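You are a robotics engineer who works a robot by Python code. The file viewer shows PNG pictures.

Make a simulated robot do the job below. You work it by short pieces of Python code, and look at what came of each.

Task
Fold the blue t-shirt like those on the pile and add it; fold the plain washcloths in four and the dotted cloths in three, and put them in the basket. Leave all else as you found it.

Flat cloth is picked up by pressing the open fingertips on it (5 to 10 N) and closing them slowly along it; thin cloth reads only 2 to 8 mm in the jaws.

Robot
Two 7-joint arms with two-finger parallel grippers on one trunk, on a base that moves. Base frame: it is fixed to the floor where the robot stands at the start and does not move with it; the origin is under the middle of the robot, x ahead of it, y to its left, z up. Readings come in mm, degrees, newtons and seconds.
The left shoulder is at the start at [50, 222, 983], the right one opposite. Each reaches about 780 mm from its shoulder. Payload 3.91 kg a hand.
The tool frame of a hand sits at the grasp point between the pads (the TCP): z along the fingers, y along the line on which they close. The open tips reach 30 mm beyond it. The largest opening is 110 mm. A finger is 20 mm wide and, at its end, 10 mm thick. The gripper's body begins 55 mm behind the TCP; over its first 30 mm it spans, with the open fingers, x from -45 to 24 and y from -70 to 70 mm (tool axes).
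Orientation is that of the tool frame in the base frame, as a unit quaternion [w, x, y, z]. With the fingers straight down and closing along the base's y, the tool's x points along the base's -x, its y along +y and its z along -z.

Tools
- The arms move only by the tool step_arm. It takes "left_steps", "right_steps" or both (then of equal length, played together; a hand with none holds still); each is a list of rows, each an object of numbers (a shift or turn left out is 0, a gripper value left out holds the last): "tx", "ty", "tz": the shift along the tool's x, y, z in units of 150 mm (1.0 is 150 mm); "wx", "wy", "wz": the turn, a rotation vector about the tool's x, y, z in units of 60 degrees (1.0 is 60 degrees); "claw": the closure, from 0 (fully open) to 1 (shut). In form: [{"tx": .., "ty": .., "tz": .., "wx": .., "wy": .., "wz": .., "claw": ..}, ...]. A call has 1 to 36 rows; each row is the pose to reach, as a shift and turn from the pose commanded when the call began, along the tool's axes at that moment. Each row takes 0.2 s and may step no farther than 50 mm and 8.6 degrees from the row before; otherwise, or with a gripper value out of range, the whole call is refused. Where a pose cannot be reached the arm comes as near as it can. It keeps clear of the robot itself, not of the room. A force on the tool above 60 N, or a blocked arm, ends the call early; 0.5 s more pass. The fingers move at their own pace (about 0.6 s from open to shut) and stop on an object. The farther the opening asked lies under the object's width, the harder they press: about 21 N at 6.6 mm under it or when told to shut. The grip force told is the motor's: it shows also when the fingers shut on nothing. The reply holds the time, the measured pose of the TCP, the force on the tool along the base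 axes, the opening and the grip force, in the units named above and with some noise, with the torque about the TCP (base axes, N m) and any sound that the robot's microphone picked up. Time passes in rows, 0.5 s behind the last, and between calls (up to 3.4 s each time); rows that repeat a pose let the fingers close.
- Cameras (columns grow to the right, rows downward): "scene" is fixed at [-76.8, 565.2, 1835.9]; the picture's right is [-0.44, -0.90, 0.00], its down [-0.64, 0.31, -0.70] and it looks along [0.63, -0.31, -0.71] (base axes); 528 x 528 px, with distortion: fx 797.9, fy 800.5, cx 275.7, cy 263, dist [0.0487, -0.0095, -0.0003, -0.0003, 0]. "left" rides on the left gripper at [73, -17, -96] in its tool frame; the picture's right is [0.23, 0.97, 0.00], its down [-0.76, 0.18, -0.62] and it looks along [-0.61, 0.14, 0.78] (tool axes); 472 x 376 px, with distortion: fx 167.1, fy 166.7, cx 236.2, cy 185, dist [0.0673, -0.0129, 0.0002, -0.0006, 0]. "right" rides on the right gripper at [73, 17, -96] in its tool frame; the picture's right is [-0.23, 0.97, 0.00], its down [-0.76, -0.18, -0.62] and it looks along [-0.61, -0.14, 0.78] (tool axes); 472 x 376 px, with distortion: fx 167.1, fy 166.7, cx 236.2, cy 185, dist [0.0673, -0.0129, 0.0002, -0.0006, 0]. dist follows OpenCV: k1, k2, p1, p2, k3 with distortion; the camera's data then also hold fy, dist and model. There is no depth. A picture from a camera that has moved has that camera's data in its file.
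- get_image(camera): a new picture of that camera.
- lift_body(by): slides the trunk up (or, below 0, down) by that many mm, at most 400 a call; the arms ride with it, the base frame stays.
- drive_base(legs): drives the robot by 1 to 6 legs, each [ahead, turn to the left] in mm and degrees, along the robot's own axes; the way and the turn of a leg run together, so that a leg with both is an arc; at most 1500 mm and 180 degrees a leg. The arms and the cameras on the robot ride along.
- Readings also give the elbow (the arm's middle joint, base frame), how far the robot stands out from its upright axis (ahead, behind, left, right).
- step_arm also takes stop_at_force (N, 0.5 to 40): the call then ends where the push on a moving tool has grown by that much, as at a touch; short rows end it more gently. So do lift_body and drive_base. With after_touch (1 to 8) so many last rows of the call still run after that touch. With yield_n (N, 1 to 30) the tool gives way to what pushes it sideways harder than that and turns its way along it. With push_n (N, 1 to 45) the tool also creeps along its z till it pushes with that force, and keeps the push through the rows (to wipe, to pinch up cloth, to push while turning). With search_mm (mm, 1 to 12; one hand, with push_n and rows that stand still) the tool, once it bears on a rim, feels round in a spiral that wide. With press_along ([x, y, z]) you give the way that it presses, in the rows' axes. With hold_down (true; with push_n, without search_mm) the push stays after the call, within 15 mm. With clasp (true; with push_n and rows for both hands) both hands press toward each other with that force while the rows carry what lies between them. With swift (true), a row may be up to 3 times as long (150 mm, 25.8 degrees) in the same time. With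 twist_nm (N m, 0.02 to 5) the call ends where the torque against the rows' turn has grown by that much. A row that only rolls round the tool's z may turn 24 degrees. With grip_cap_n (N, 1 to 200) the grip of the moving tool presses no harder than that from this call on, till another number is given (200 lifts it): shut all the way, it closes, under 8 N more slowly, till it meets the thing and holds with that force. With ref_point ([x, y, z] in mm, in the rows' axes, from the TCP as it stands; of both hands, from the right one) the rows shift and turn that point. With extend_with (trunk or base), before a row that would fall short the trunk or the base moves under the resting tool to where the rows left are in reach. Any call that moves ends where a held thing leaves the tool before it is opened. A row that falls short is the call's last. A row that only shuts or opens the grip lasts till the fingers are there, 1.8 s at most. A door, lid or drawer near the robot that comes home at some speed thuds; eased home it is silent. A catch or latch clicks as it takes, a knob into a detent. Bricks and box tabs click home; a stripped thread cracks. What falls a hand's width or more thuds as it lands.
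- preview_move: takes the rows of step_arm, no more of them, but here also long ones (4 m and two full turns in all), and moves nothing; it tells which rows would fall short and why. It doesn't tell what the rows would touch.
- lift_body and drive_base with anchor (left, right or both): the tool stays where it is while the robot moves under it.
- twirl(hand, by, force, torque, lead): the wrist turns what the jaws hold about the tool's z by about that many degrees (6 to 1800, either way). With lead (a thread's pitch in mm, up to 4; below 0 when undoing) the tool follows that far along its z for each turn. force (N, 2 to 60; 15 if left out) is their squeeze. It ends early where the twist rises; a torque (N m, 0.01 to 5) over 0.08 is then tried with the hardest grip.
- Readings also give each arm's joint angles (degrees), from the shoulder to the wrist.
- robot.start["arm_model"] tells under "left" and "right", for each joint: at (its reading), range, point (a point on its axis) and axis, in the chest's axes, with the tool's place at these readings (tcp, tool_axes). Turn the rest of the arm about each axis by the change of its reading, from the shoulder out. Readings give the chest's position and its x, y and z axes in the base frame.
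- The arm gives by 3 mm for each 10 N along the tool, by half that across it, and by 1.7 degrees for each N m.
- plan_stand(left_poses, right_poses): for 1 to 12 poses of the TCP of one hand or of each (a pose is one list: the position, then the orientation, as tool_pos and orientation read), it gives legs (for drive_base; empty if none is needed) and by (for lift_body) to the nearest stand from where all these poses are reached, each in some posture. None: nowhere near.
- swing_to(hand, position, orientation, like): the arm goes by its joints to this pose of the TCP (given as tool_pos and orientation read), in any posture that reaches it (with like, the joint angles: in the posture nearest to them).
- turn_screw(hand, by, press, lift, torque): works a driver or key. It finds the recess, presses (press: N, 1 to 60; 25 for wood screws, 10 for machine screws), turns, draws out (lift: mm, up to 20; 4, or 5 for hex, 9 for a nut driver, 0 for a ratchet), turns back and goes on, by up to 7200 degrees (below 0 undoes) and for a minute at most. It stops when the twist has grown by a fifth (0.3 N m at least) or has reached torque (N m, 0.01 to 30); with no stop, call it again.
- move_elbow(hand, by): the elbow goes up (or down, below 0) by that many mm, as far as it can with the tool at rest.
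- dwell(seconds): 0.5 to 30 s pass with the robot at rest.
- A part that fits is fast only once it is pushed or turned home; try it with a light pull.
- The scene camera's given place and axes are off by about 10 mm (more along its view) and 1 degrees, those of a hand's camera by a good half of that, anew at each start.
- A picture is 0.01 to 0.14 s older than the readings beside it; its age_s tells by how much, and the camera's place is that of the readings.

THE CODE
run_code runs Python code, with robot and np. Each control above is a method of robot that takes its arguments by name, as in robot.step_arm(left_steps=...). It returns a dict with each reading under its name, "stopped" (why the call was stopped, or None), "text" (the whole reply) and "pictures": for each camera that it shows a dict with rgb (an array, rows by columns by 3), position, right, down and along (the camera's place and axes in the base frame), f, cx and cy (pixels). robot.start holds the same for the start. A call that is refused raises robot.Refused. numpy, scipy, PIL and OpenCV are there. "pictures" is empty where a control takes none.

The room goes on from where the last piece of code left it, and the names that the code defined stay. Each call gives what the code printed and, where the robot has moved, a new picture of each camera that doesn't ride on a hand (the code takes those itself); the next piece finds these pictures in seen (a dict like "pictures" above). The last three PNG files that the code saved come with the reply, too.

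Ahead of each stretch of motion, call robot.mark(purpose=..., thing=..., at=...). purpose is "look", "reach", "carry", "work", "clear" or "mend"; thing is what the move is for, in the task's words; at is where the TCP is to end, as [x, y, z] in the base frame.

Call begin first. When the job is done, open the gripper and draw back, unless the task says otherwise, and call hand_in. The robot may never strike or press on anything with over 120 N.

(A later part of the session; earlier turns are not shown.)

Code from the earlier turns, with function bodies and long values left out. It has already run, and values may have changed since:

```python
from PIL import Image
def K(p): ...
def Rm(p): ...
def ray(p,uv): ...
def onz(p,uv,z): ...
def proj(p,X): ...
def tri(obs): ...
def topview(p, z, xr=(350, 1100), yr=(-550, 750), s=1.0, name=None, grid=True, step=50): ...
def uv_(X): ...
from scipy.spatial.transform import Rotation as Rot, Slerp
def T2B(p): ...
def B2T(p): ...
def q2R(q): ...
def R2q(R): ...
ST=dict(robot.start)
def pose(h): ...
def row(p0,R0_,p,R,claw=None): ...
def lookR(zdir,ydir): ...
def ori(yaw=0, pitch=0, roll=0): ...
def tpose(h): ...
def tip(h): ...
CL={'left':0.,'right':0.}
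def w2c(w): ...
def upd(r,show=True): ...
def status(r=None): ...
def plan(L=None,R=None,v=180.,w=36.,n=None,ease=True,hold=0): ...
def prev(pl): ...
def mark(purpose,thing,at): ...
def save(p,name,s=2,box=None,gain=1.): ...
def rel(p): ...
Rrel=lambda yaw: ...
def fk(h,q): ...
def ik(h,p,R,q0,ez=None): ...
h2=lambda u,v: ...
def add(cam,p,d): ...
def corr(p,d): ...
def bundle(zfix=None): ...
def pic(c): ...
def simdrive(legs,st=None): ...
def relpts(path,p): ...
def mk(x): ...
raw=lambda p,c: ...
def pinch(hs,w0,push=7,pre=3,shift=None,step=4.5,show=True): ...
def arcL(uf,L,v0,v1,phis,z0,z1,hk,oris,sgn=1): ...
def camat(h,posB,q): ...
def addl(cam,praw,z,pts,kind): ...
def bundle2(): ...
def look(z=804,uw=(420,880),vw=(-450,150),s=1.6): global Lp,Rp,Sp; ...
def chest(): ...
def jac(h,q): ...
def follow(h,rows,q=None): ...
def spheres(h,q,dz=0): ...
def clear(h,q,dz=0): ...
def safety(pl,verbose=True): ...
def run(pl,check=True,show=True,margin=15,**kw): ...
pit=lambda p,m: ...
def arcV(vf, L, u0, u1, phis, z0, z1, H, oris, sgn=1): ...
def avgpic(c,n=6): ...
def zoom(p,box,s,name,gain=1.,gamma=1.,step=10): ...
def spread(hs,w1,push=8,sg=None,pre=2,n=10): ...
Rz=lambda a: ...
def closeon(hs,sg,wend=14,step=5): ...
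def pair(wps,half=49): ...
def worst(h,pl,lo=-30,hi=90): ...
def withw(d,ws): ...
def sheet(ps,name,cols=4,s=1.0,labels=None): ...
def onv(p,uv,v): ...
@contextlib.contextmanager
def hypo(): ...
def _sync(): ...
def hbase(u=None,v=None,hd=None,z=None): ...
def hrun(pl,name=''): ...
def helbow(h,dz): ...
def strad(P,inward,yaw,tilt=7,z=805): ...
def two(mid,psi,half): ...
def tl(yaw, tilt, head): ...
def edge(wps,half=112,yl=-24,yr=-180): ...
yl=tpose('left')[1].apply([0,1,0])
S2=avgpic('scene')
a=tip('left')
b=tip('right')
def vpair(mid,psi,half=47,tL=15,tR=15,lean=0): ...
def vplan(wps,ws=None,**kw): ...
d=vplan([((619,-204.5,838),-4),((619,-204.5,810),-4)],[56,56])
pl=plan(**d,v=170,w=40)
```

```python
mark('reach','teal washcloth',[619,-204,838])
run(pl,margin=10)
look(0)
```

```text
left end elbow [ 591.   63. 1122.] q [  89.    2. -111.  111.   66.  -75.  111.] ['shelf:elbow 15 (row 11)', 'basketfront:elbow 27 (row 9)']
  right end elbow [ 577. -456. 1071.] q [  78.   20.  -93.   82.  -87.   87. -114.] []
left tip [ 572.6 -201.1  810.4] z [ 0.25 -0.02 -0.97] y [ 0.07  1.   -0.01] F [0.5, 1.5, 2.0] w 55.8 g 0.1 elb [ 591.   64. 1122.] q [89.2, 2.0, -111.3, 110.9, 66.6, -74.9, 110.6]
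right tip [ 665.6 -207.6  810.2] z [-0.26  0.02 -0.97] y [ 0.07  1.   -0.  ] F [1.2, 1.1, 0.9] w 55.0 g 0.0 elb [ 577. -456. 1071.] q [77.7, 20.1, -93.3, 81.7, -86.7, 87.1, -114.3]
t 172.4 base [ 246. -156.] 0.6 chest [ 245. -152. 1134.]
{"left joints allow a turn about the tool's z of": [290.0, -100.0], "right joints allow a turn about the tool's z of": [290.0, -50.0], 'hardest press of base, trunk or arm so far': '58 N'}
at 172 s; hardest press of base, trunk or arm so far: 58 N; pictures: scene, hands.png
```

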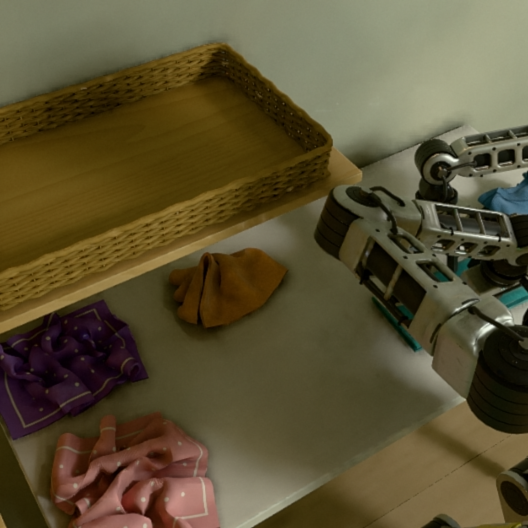

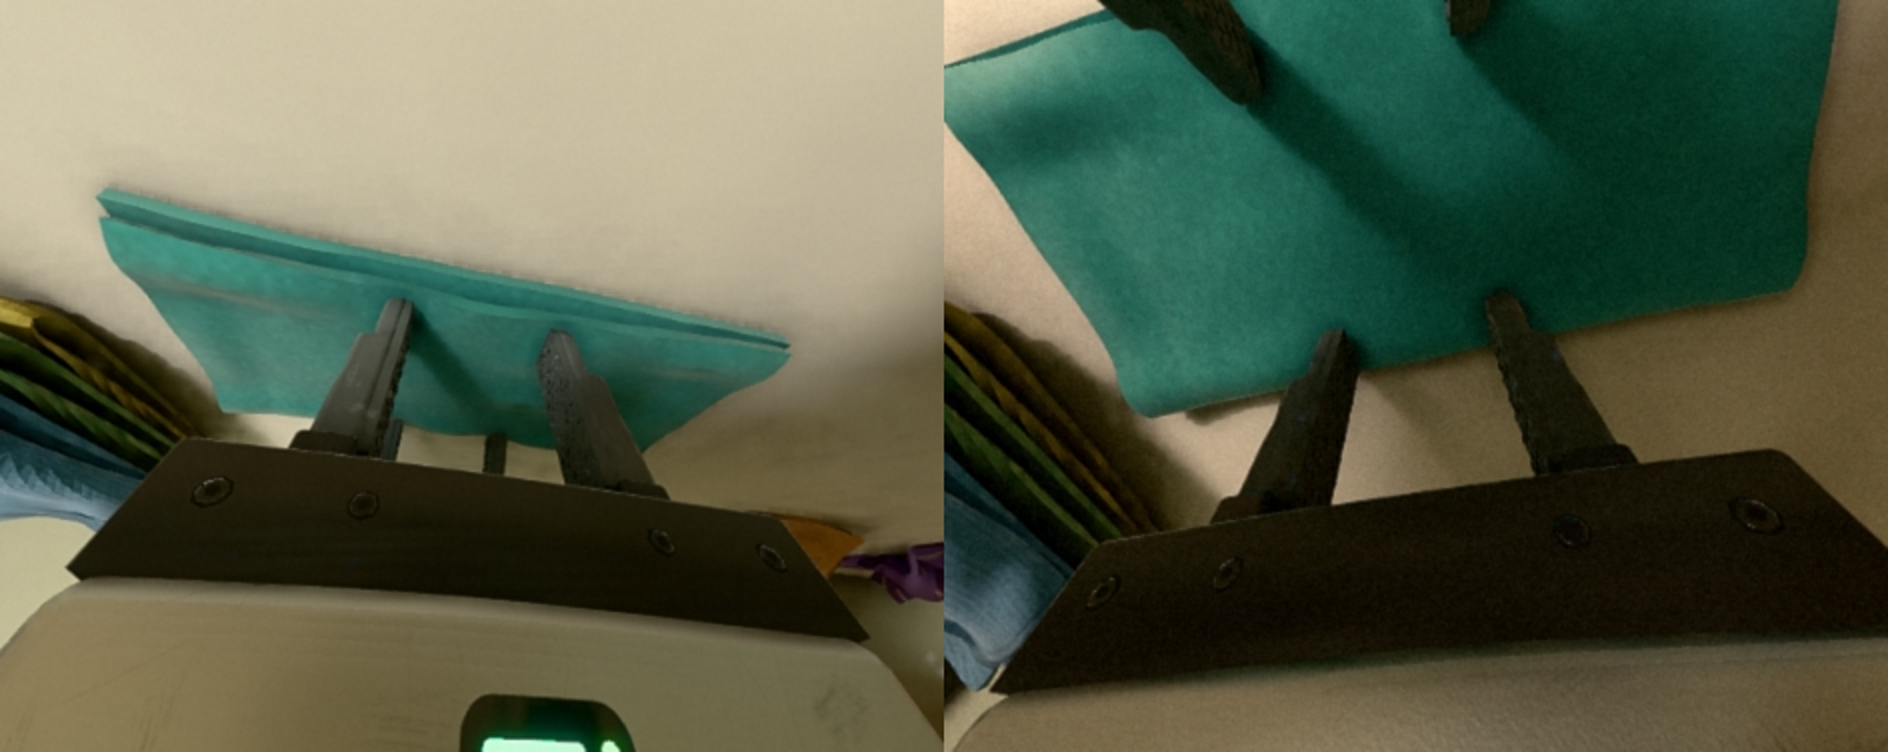

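```python
pinch(['left','right'],56,push=8,pre=3,step=5.5)
look(0)
```

```text
left tip [ 573.8 -202.2  808.3] z [ 0.26 -0.02 -0.97] y [ 0.06  1.   -0.  ] F [1.0, 1.5, 7.7] w 8.7 g 21.2 elb [ 591.   63. 1120.] q [88.8, 1.8, -111.3, 110.3, 66.3, -74.9, 110.6]
right tip [ 663.9 -207.   806.8] z [-0.26  0.02 -0.97] y [0.07 1.   0.  ] F [-0.5, 1.4, 8.0] w 8.5 g 21.0 elb [ 577. -456. 1069.] q [77.2, 20.2, -93.4, 81.8, -86.9, 86.6, -114.5]
t 177.2 base [ 246. -156.] 0.6 chest [ 244. -152. 1133.]
{"left joints allow a turn about the tool's z of": [290.0, -100.0], "right joints allow a turn about the tool's z of": [290.0, -50.0], 'hardest press of base, trunk or arm so far': '58 N'}
at 177 s; hardest press of base, trunk or arm so far: 58 N; pictures: scene, hands.png
```

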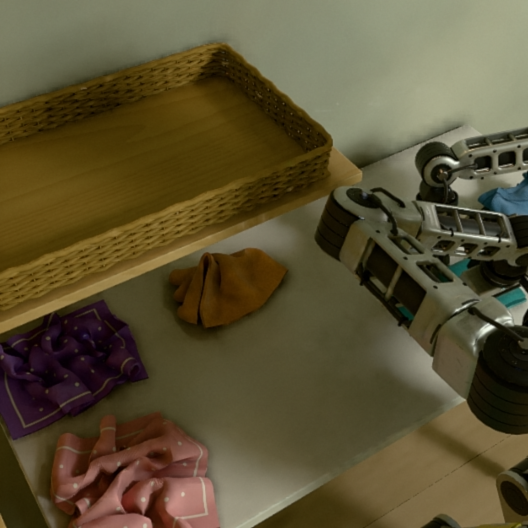

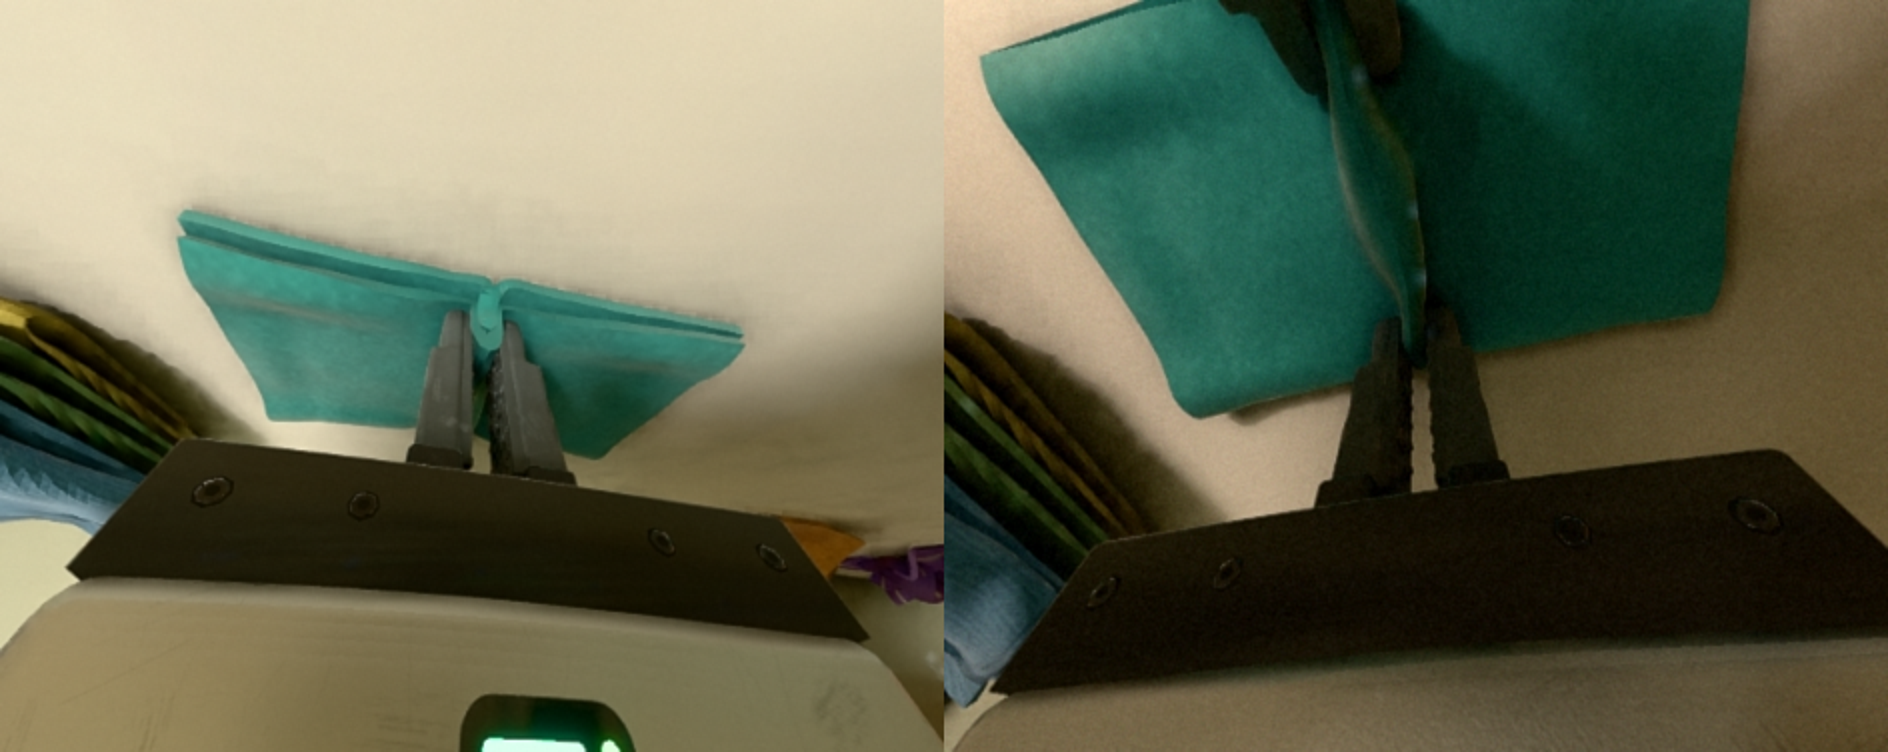

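```python
BASK={'front':([679,20,1120],[698,560,1181]),'right':([679,19,1120],[1000,37,1181]),'far':([982,20,1120],[1000,560,1181]),'left':([679,520,1120],[1000,540,1181])}
HP=np.array([(x,y,z) for x in(-45,-22,0,24) for y in np.linspace(-70,70,9) for z in(-55,-70,-85)]+[(x,y,z) for x in(-40,40) for y in(-65,0,65) for z in(-100,-130)]+[(x,y,z) for x in(55,95) for y in(-40,0,40) for z in(-85,-120)],float)
def handclear(h,pl):
    p0,r0=tpose(h);best={}
    for i,r in enumerate(pl[h+'_steps']):
        p=p0+r0.apply([r.get(k,0)*150 for k in('tx','ty','tz')]);R=r0*Rot.from_rotvec(np.radians([r.get(k,0)*60 for k in('wx','wy','wz')]))
        w=110*(1-r.get('claw',CL[h]));F=np.array([(x,s*(w/2+(10 if z>5 else 22)),z) for x in(-10,10) for s in(-1,1) for z in(30,10,-10,-30,-50)])
        X=p+R.apply(np.vstack([HP,F]))
        for b,(lo,hi) in BASK.items():
            d=np.linalg.norm(np.maximum(0,np.maximum(np.array(lo)-X,X-np.array(hi))),axis=1).min()
            if d<best.get(b,(1e9,))[0]:best[b]=(round(d),i+1)
    print('  ',h,'hand to basket',{b:v for b,v in best.items() if v[0]<60}); return min(v[0] for v in best.values())
def hdrive(legs):
    x,y,hd=simdrive(legs)[-1]; hbase(x,y,hd)
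with hypo():
    pl=plan(**vplan([((616,-204,860),-4,45.5),((600,-198,935),-15,45.5),((580,-180,1060),-55,46,16,14,15),((570,-160,1200),-95,46,18,12,35)]),v=220,w=40)
    hrun(pl,'lift'); hbase(z=1241); hdrive([[75,15]]); print(chest()[0].round(0),tip('left').round(0),tip('right').round(0),B2T(ST['left_elbow']).round(0))
    pl=plan(**vplan([((780,70,1312),-90,46,20,10,40),((940,106,1275),-90,46,22,8,42)]),v=220);[handclear(h,pl) for h in('left','right')];hrun(pl,'over')
    pl=plan(**vplan([((962,106,1243),-90,46,22,8,42),((927,106,1228),-90,46,22,8,36),((897,106,1200),-90,46,22,8,28),((876,106,1166),-90,46,22,8,20),((868,106,1146),-90,46,22,8,16)]),v=120);[handclear(h,pl) for h in('left','right')];hrun(pl,'lay')
```

```text
-- lift rows 16
  left end elbow [ 507.  229. 1267.] q [120.  35. -63. 124. 102. -91.  -4.] ['shelf:elbow 16 (row 1)', 'basketfront:elbow 27 (row 1)']
  right end elbow [ 491. -516. 1309.] q [131.  32. -71. 124. -74.  97.   9.] []
[ 318. -142. 1241.] [ 627.  -20. 1307.] [ 643. -110. 1307.] [ 473.  295. 1374.]
   left hand to basket {}
   right hand to basket {}
-- over rows 10
  left end elbow [ 546.  255. 1297.] q [100.  23. -65.  49.  94. -74. -88.] ['wall:hand 58 (row 10)']
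  right end elbow [ 668. -220. 1364.] q [ 115.   -7.  -94.   43. -102.   78.  -26.] ['wall:hand 60 (row 10)']
   left hand to basket {'far': (58, 3)}
   right hand to basket {'right': (8, 9)}
-- lay rows 9
  left end elbow [ 539.  273. 1257.] q [ 92.  27. -70.  56.  98. -88. -78.] ['basketfront:fore 66 (row 9)', 'wall:hand 37 (row 2)']
  right end elbow [ 694. -232. 1312.] q [104.  -3. -90.  51. -91.  85. -21.] ['wall:hand 39 (row 2)']
at 177 s; hardest press of base, trunk or arm so far: 58 N; pictures: none, as the robot has not moved
```

```python
pl=plan(**vplan([((617,-204,860),-4,45.3),((600,-198,935),-15,45.5),((580,-180,1060),-55,45.5,16,14,15),((570,-160,1200),-95,45.5,18,12,35)]),v=220,w=40)
mark('carry','teal washcloth',[570,-160,1230])
run(pl,margin=10)
look(0)
```

```text
left end elbow [ 507.  229. 1267.] q [120.  35. -63. 124. 102. -91.  -4.] ['shelf:elbow 16 (row 1)', 'basketfront:elbow 27 (row 1)']
  right end elbow [ 491. -515. 1309.] q [131.  32. -71. 124. -74.  97.   9.] []
left tip [ 575.1 -114.8 1196.9] z [ 0.51 -0.35 -0.78] y [ 0.82 -0.07  0.57] F [-0.6, 0.4, -0.7] w 8.2 g 20.1 elb [ 509.  228. 1264.] q [119.1, 34.9, -62.4, 124.2, 101.7, -91.7, -4.2]
right tip [ 565.  -204.5 1196.7] z [ 0.58  0.15 -0.8 ] y [ 0.81 -0.07  0.58] F [-0.2, 0.6, -2.0] w 7.7 g 19.6 elb [ 494. -514. 1308.] q [130.4, 31.8, -70.3, 124.1, -74.8, 97.5, 9.8]
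t 180.9 base [ 246. -156.] 0.6 chest [ 245. -152. 1133.]
{"left joints allow a turn about the tool's z of": [170.0, -180.0], "right joints allow a turn about the tool's z of": [170.0, -180.0], 'hardest press of base, trunk or arm so far': '58 N'}
at 181 s; hardest press of base, trunk or arm so far: 58 N; pictures: scene, hands.png
```

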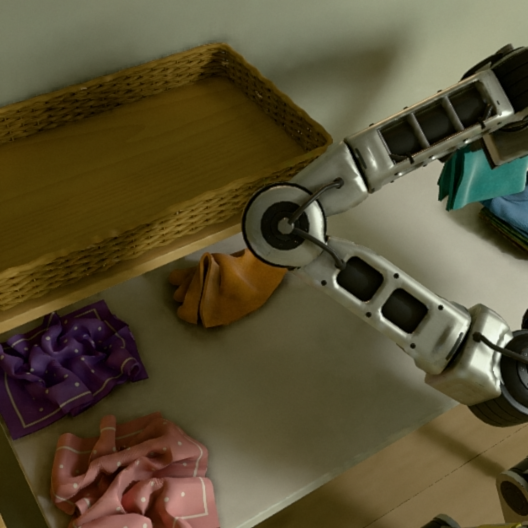

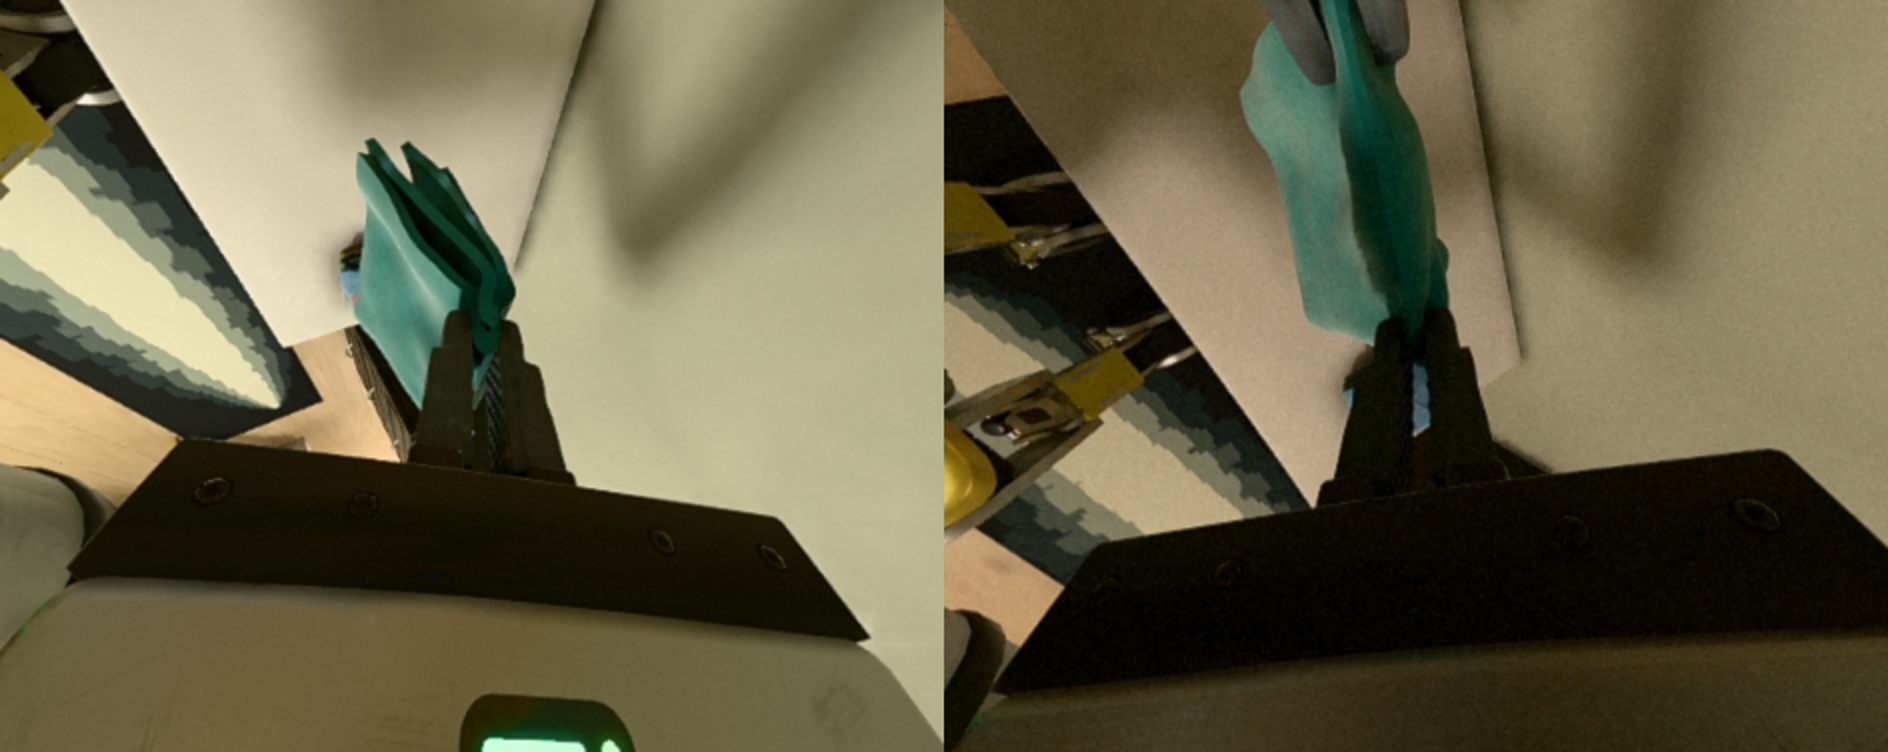

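```python
mark('carry','teal washcloth',[900,110,1320])
upd(robot.lift_body(by=105),False)
upd(robot.drive_base(legs=[[72,15]],stop_at_force=None) if False else robot.drive_base(legs=[[72,15]]))
look(0)
pl=plan(**vplan([((740,50,1310),-88,45.5,20,10,38),((860,110,1300),-90,45.5,22,8,40)]),v=220);[handclear(h,pl) for h in('left','right')];safety(pl);prev(pl)
```

```text
left tip [ 622.7  -18.7 1301.9] z [ 0.59 -0.2  -0.78] y [0.81 0.14 0.57] F [-0.6, -0.6, -2.4] w 8.2 g 20.0 elb [ 468.  295. 1370.] q [119.5, 35.1, -62.7, 124.2, 102.0, -91.4, -4.5]
right tip [ 637.3 -108.7 1301.8] z [ 0.52  0.3  -0.8 ] y [0.8  0.14 0.58] F [-1.1, 1.8, -0.2] w 7.7 g 19.6 elb [ 650. -427. 1414.] q [130.8, 32.1, -70.6, 124.2, -74.6, 97.1, 9.7]
t 184.6 base [ 316. -141.] 16.0 chest [ 315. -143. 1237.]
{'hardest press of base, trunk or arm so far': '58 N'}
   left hand to basket {}
   right hand to basket {}
  left end elbow [ 498.  302. 1296.] q [101.  35. -64.  70.  96. -80. -76.] []
  right end elbow [ 657. -237. 1390.] q [121.  -3. -91.  58. -99.  87. -16.] []
rows 8 | right hand would fall short: row 1, 2, 3, 4, 5, 6, 7, 8 (row 1: the arm would meet the robot's body; short by 7.0 mm and 0.0 degrees; another posture of the arm reaches the last pose; with extend_with the robot looks for a place from which the rows are in reach)
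at 185 s; hardest press of base, trunk or arm so far: 58 N; pictures: scene, hands.png
```

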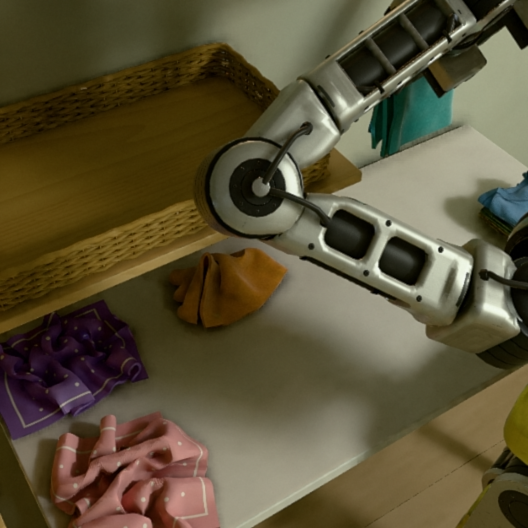

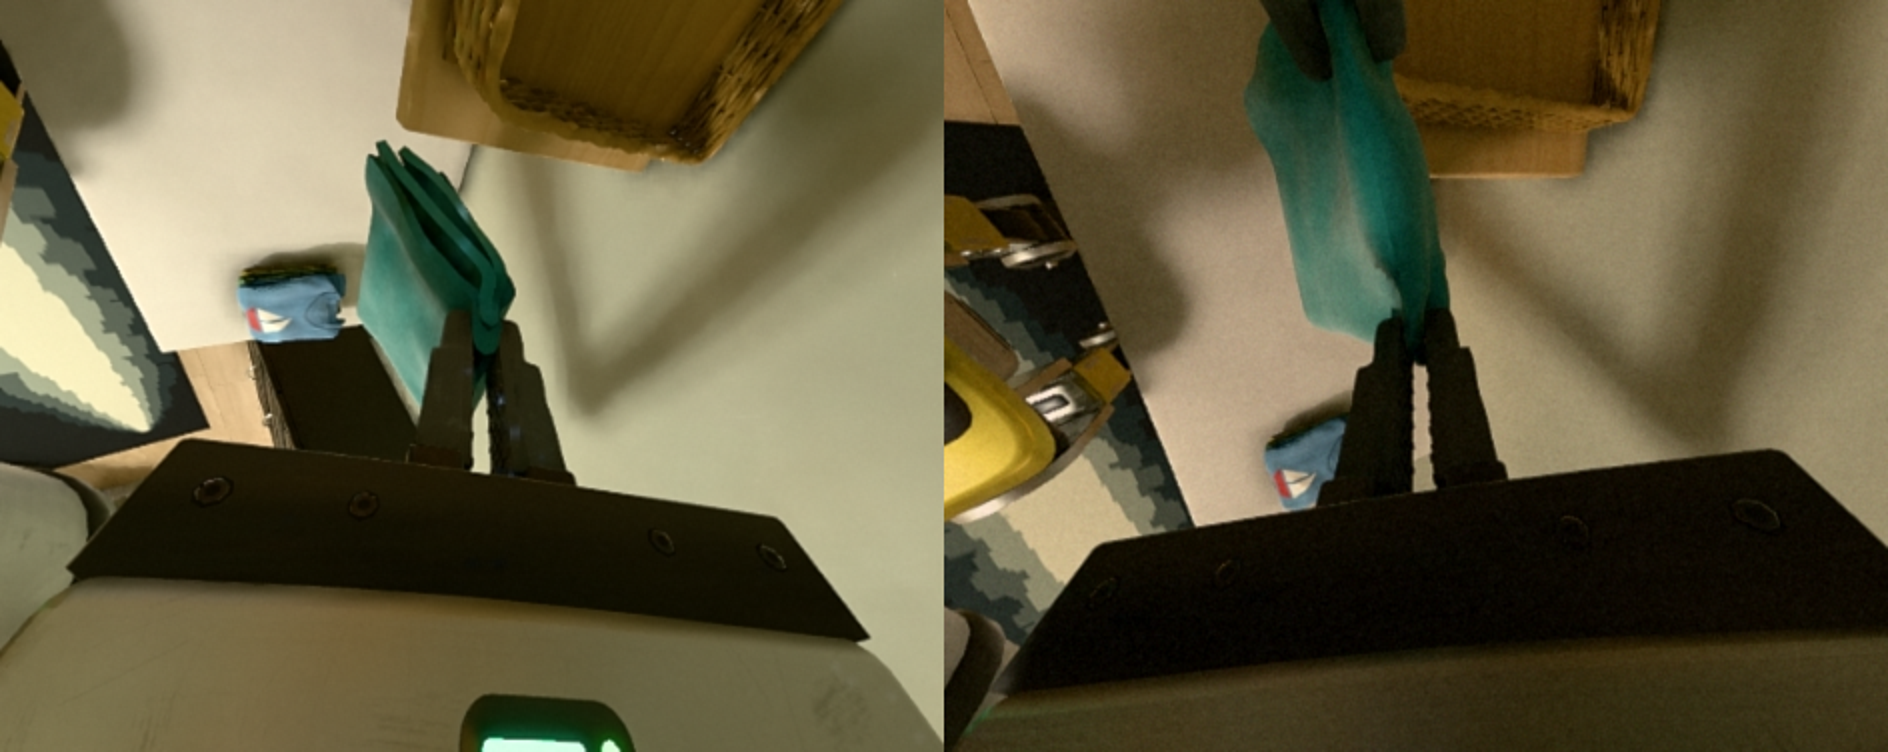

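```python
Lq,Rq=avgpic('left'),avgpic('right')
zoom(Lq,(180,0,440,110),7,'z1.png',gain=1.7,gamma=.85)
zoom(Rq,(200,0,380,110),8,'z2.png',gain=1.9,gamma=.85)
a=np.vstack([np.hstack([np.array(topview(p,z,(650,1030),(-40,200),2.0,step=20)) for p in (Lq,Rq,S2)]) for z in (1126,1178)]); Image.fromarray((np.clip(a/255*1.7,0,1)**.85*255).astype(np.uint8)).save('z3.png')
print(Lq['position'],Rq['position'])
```

```text
[ 533.60459631   73.24714956 1367.48649469] [ 568.15396051  -75.02539595 1416.36127527]
at 187 s; hardest press of base, trunk or arm so far: 58 N; pictures: z1.png, z2.png, z3.png
```

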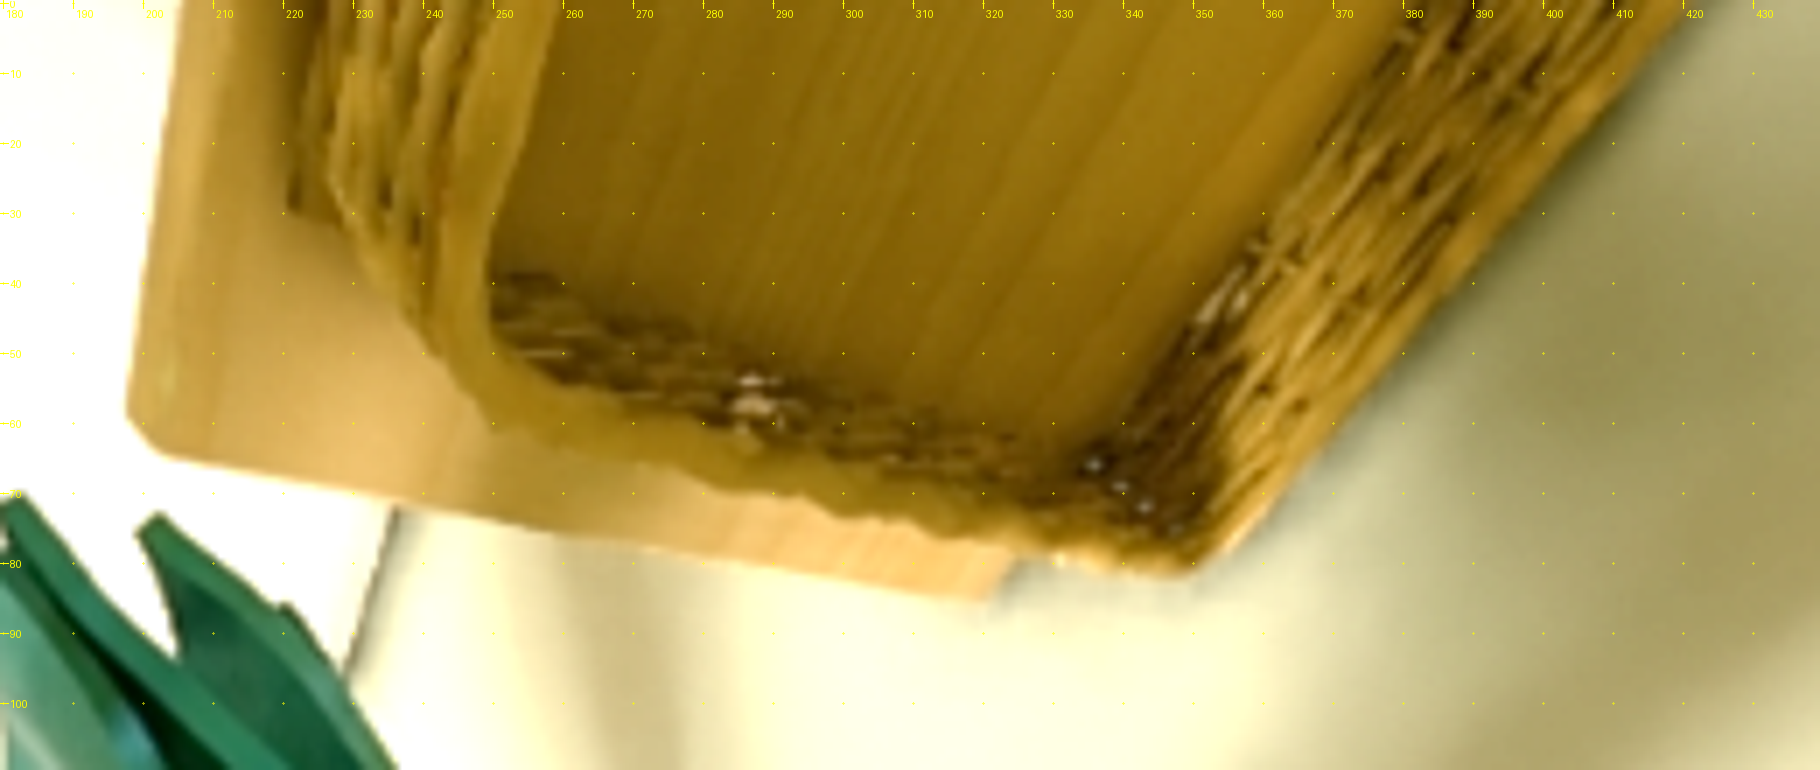

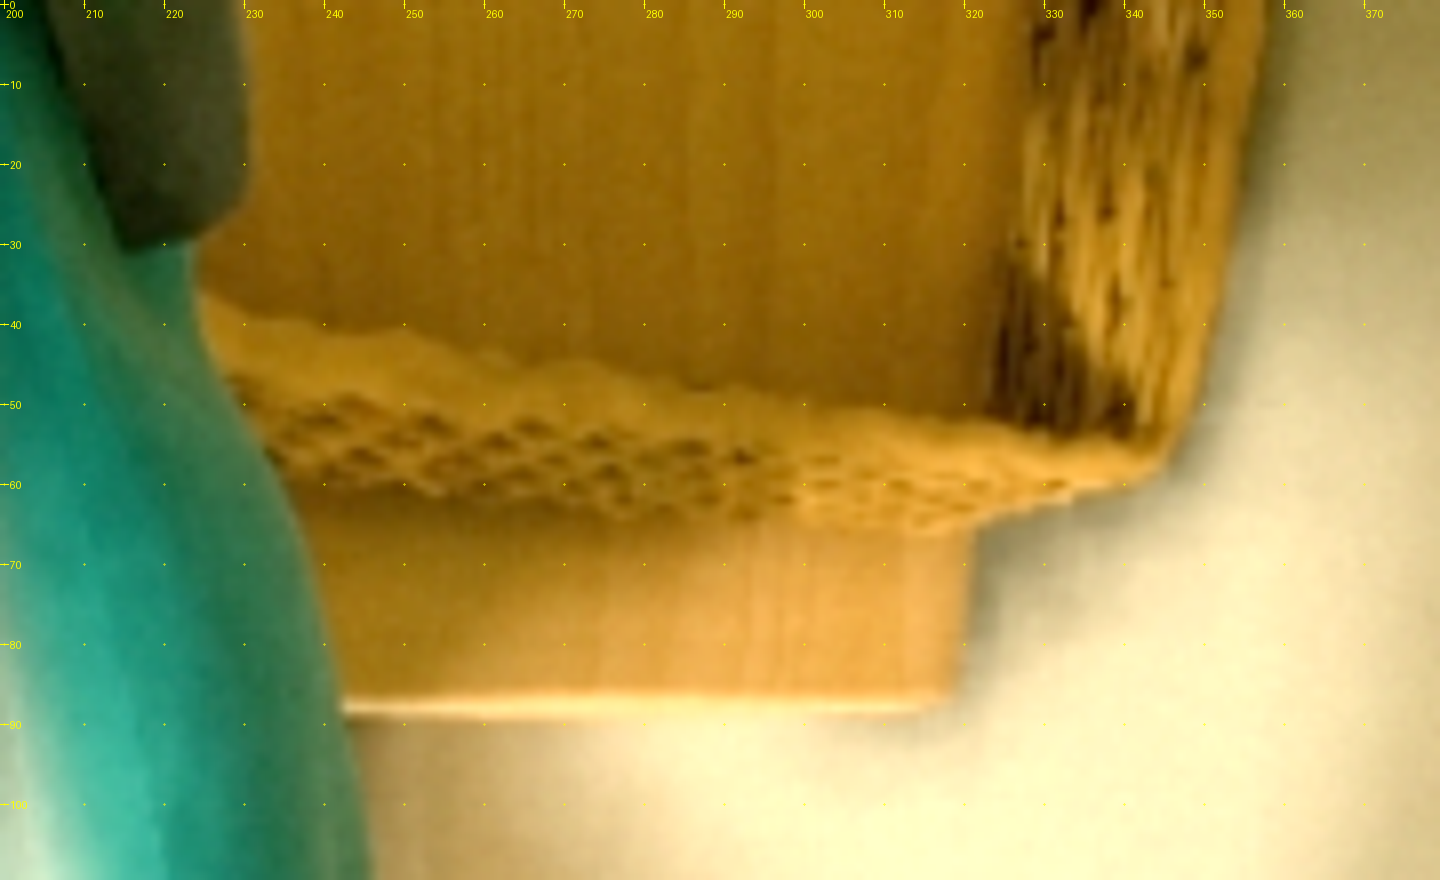

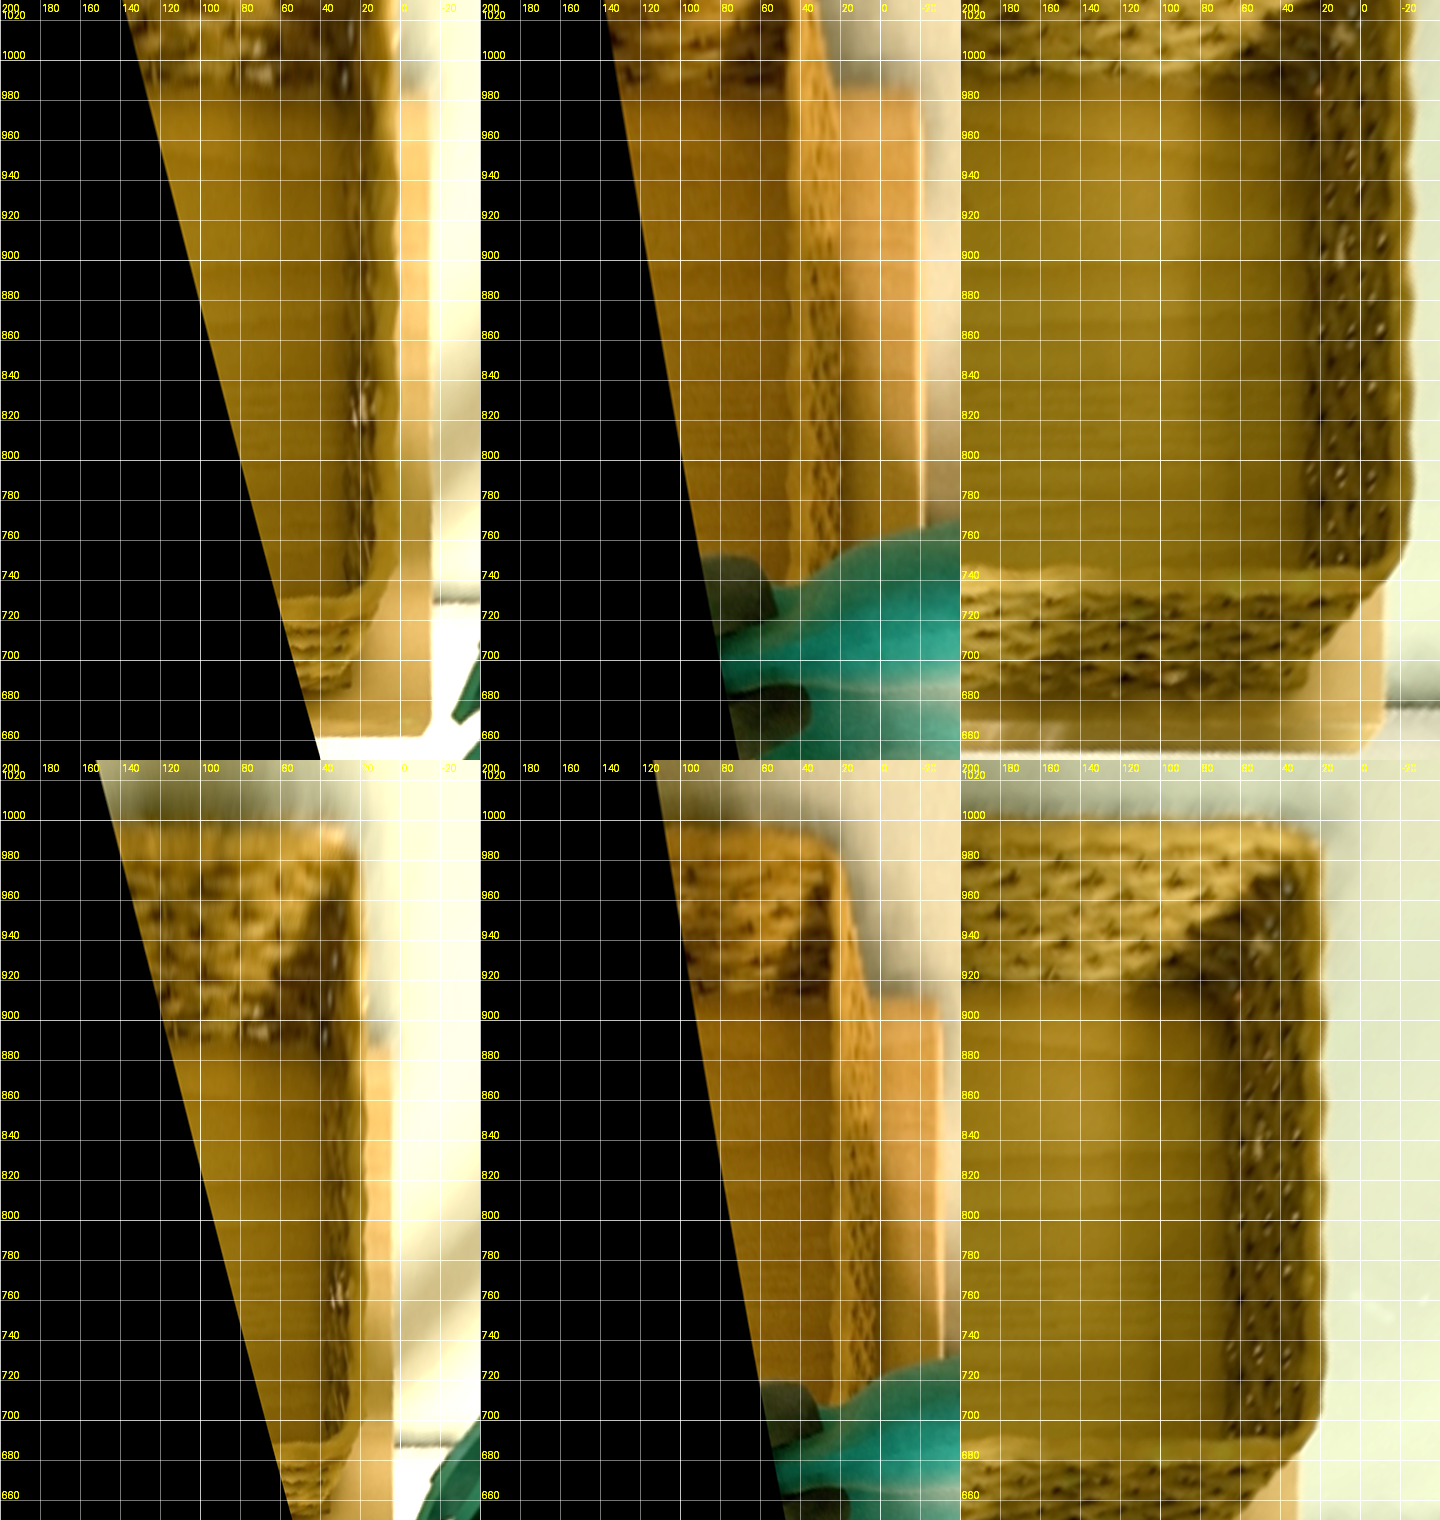

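```python
BASK={'front':([678,17,1120],[694,560,1181]),'right':([679,16,1120],[1000,30,1181]),'far':([982,17,1120],[1000,560,1181]),'left':([679,520,1120],[1000,540,1181])}
W1=[((700,-48,1308),-80,45.5,18,12,32),((800,30,1306),-86,45.5,20,10,35),((915,100,1290),-90,45.5,22,8,40),((958,104,1246),-90,45.5,22,8,42)]
pl=plan(**vplan(W1),v=220);[handclear(h,pl) for h in('left','right')];safety(pl);prev(pl)
W2=[((926,104,1226),-90,45.5,22,8,36),((897,104,1198),-90,45.5,22,8,29),((878,104,1166),-90,45.5,22,8,22),((870,104,1146),-90,45.5,22,8,18)]
pl2=plan(**vplan(W1+W2),v=220);[handclear(h,pl2) for h in('left','right')];safety(pl2);prev(pl2)
```

```text
left hand to basket {}
   right hand to basket {}
  left end elbow [ 554.  236. 1289.] q [ 99.  18. -66.  41.  94. -71. -93.] ['wall:hand 40 (row 11)']
  right end elbow [ 673. -216. 1342.] q [ 111.   -7.  -93.   40. -105.   75.  -28.] ['wall:hand 42 (row 11)']
rows 11 | every row is in reach
   left hand to basket {}
   right hand to basket {'right': (13, 15)}
  left end elbow [ 534.  271. 1255.] q [ 92.  27. -71.  56.  98. -86. -79.] ['basketfront:fore 67 (row 15)', 'wall:hand 44 (row 11)']
  right end elbow [ 693. -235. 1307.] q [103.  -2. -89.  53. -94.  85. -20.] ['wall:hand 45 (row 11)']
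rows 15 | every row is in reach
at 187 s; hardest press of base, trunk or arm so far: 58 N; pictures: scene
```

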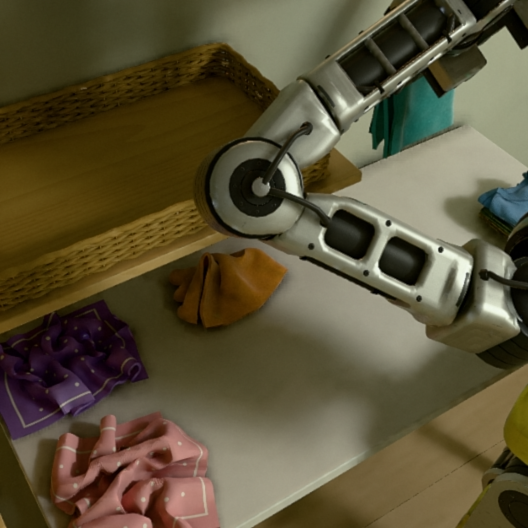

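```python
W1=[((700,-48,1308),-80,45.5,18,12,32),((800,30,1306),-86,45.5,20,10,35),((912,100,1292),-90,45.5,22,8,38),((948,104,1245),-90,45.5,22,8,38)]
pl=plan(**vplan(W1),v=200)
mark('carry','teal washcloth',[870,104,1175])
run(pl)
look(0)
```

```text
left end elbow [ 556.  231. 1296.] q [100.  17. -67.  39.  95. -75. -92.] ['wall:hand 42 (row 11)']
  right end elbow [ 670. -211. 1343.] q [ 111.   -8.  -92.   38. -102.   78.  -30.] ['wall:hand 44 (row 11)']
left tip [ 948.2  150.1 1244.1] z [ 0.57 -0.37 -0.73] y [0.79 0.   0.61] F [-1.6, -1.5, -0.3] w 8.2 g 20.3 elb [ 557.  231. 1294.] q [99.6, 17.3, -65.8, 38.5, 94.1, -75.7, -91.6]
right tip [ 948.3   58.6 1244.2] z [ 0.61  0.14 -0.78] y [0.79 0.   0.61] F [-0.8, 0.4, 0.5] w 7.7 g 19.4 elb [ 671. -212. 1342.] q [111.0, -7.5, -91.2, 37.9, -103.0, 78.3, -30.6]
t 189.3 base [ 316. -141.] 16.0 chest [ 315. -143. 1237.]
{"left joints allow a turn about the tool's z of": [80.0, -260.0], "right joints allow a turn about the tool's z of": [200.0, -140.0], 'hardest press of base, trunk or arm so far': '58 N'}
at 189 s; hardest press of base, trunk or arm so far: 58 N; pictures: scene, hands.png
```

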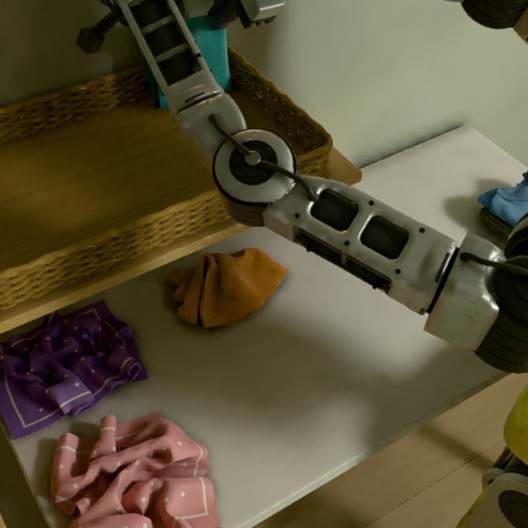

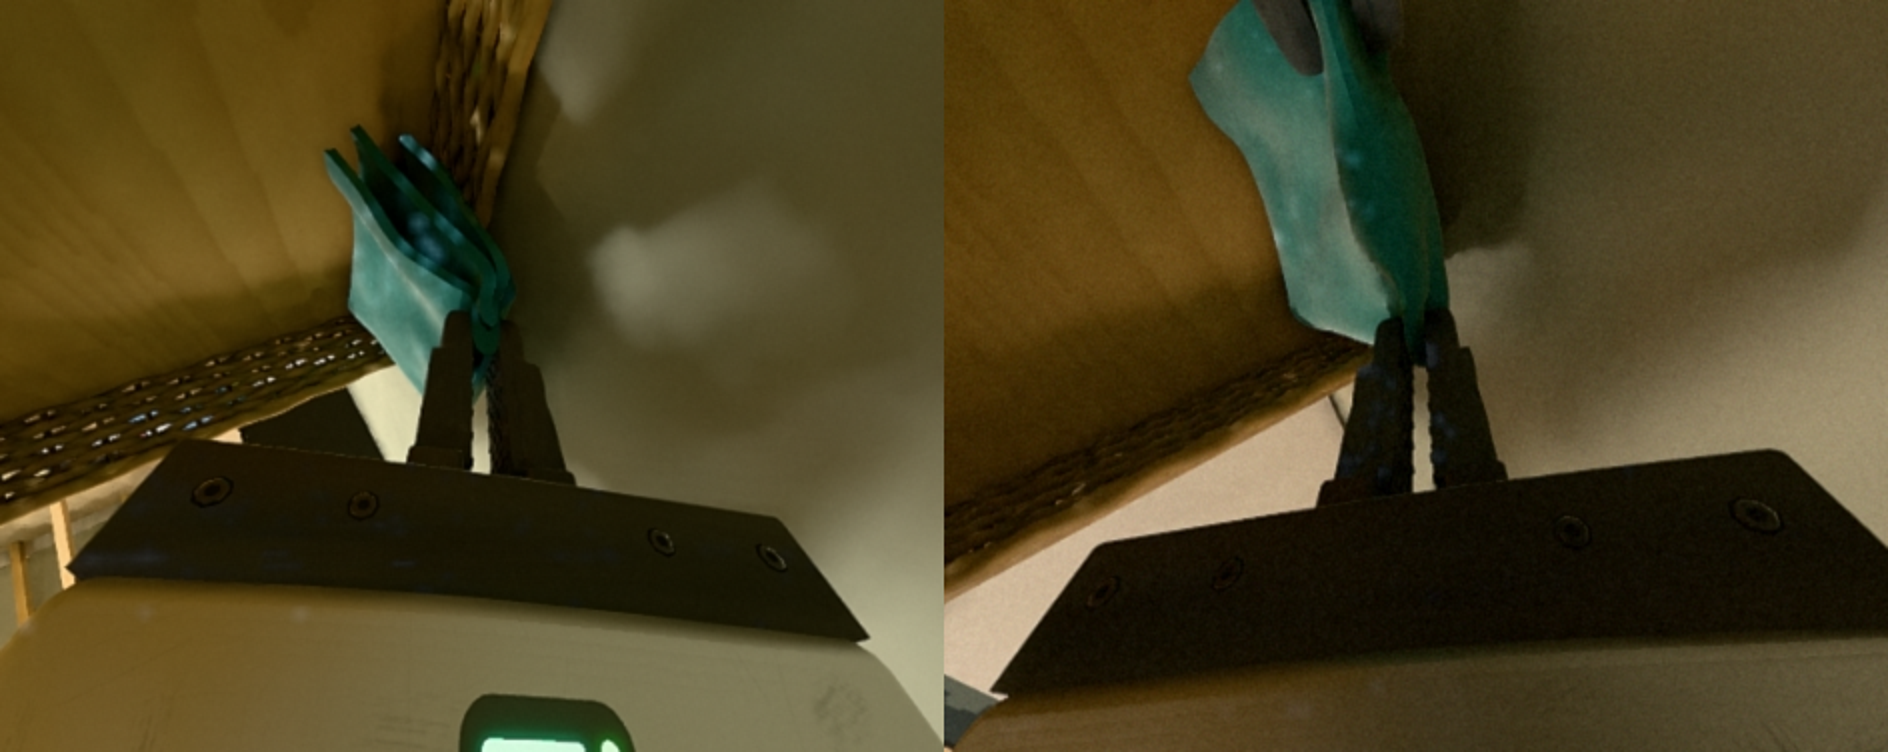

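```python
print(tri([(Lp,(163,76)),(Rp,(123,39))]),tri([(Lp,(174.5,152)),(Rp,(174,156))]))
for uv in [(163,76),(178,63),(201,68)]: print([onz(Lp,uv,z).round(0) for z in (1130,1145)])
```

```text
(array([ 926.8,  166.4, 1142.6]), [np.float64(0.3), np.float64(0.3)]) (array([ 926.3,   57.4, 1136.6]), [np.float64(0.4), np.float64(0.4)])
[array([ 930.,  159., 1130.]), array([ 926.,  168., 1145.])]
[array([ 946.,  169., 1130.]), array([ 940.,  177., 1145.])]
[array([ 970.,  162., 1130.]), array([ 962.,  171., 1145.])]
at 189 s; hardest press of base, trunk or arm so far: 58 N; pictures: none, as the robot has not moved
```

```python
look(0)
zoom(Lp,(140,40,290,210),6,'z1.png',gain=2.2,gamma=.8)
```

```text
at 191 s; hardest press of base, trunk or arm so far: 58 N; pictures: hands.png, z1.png
```

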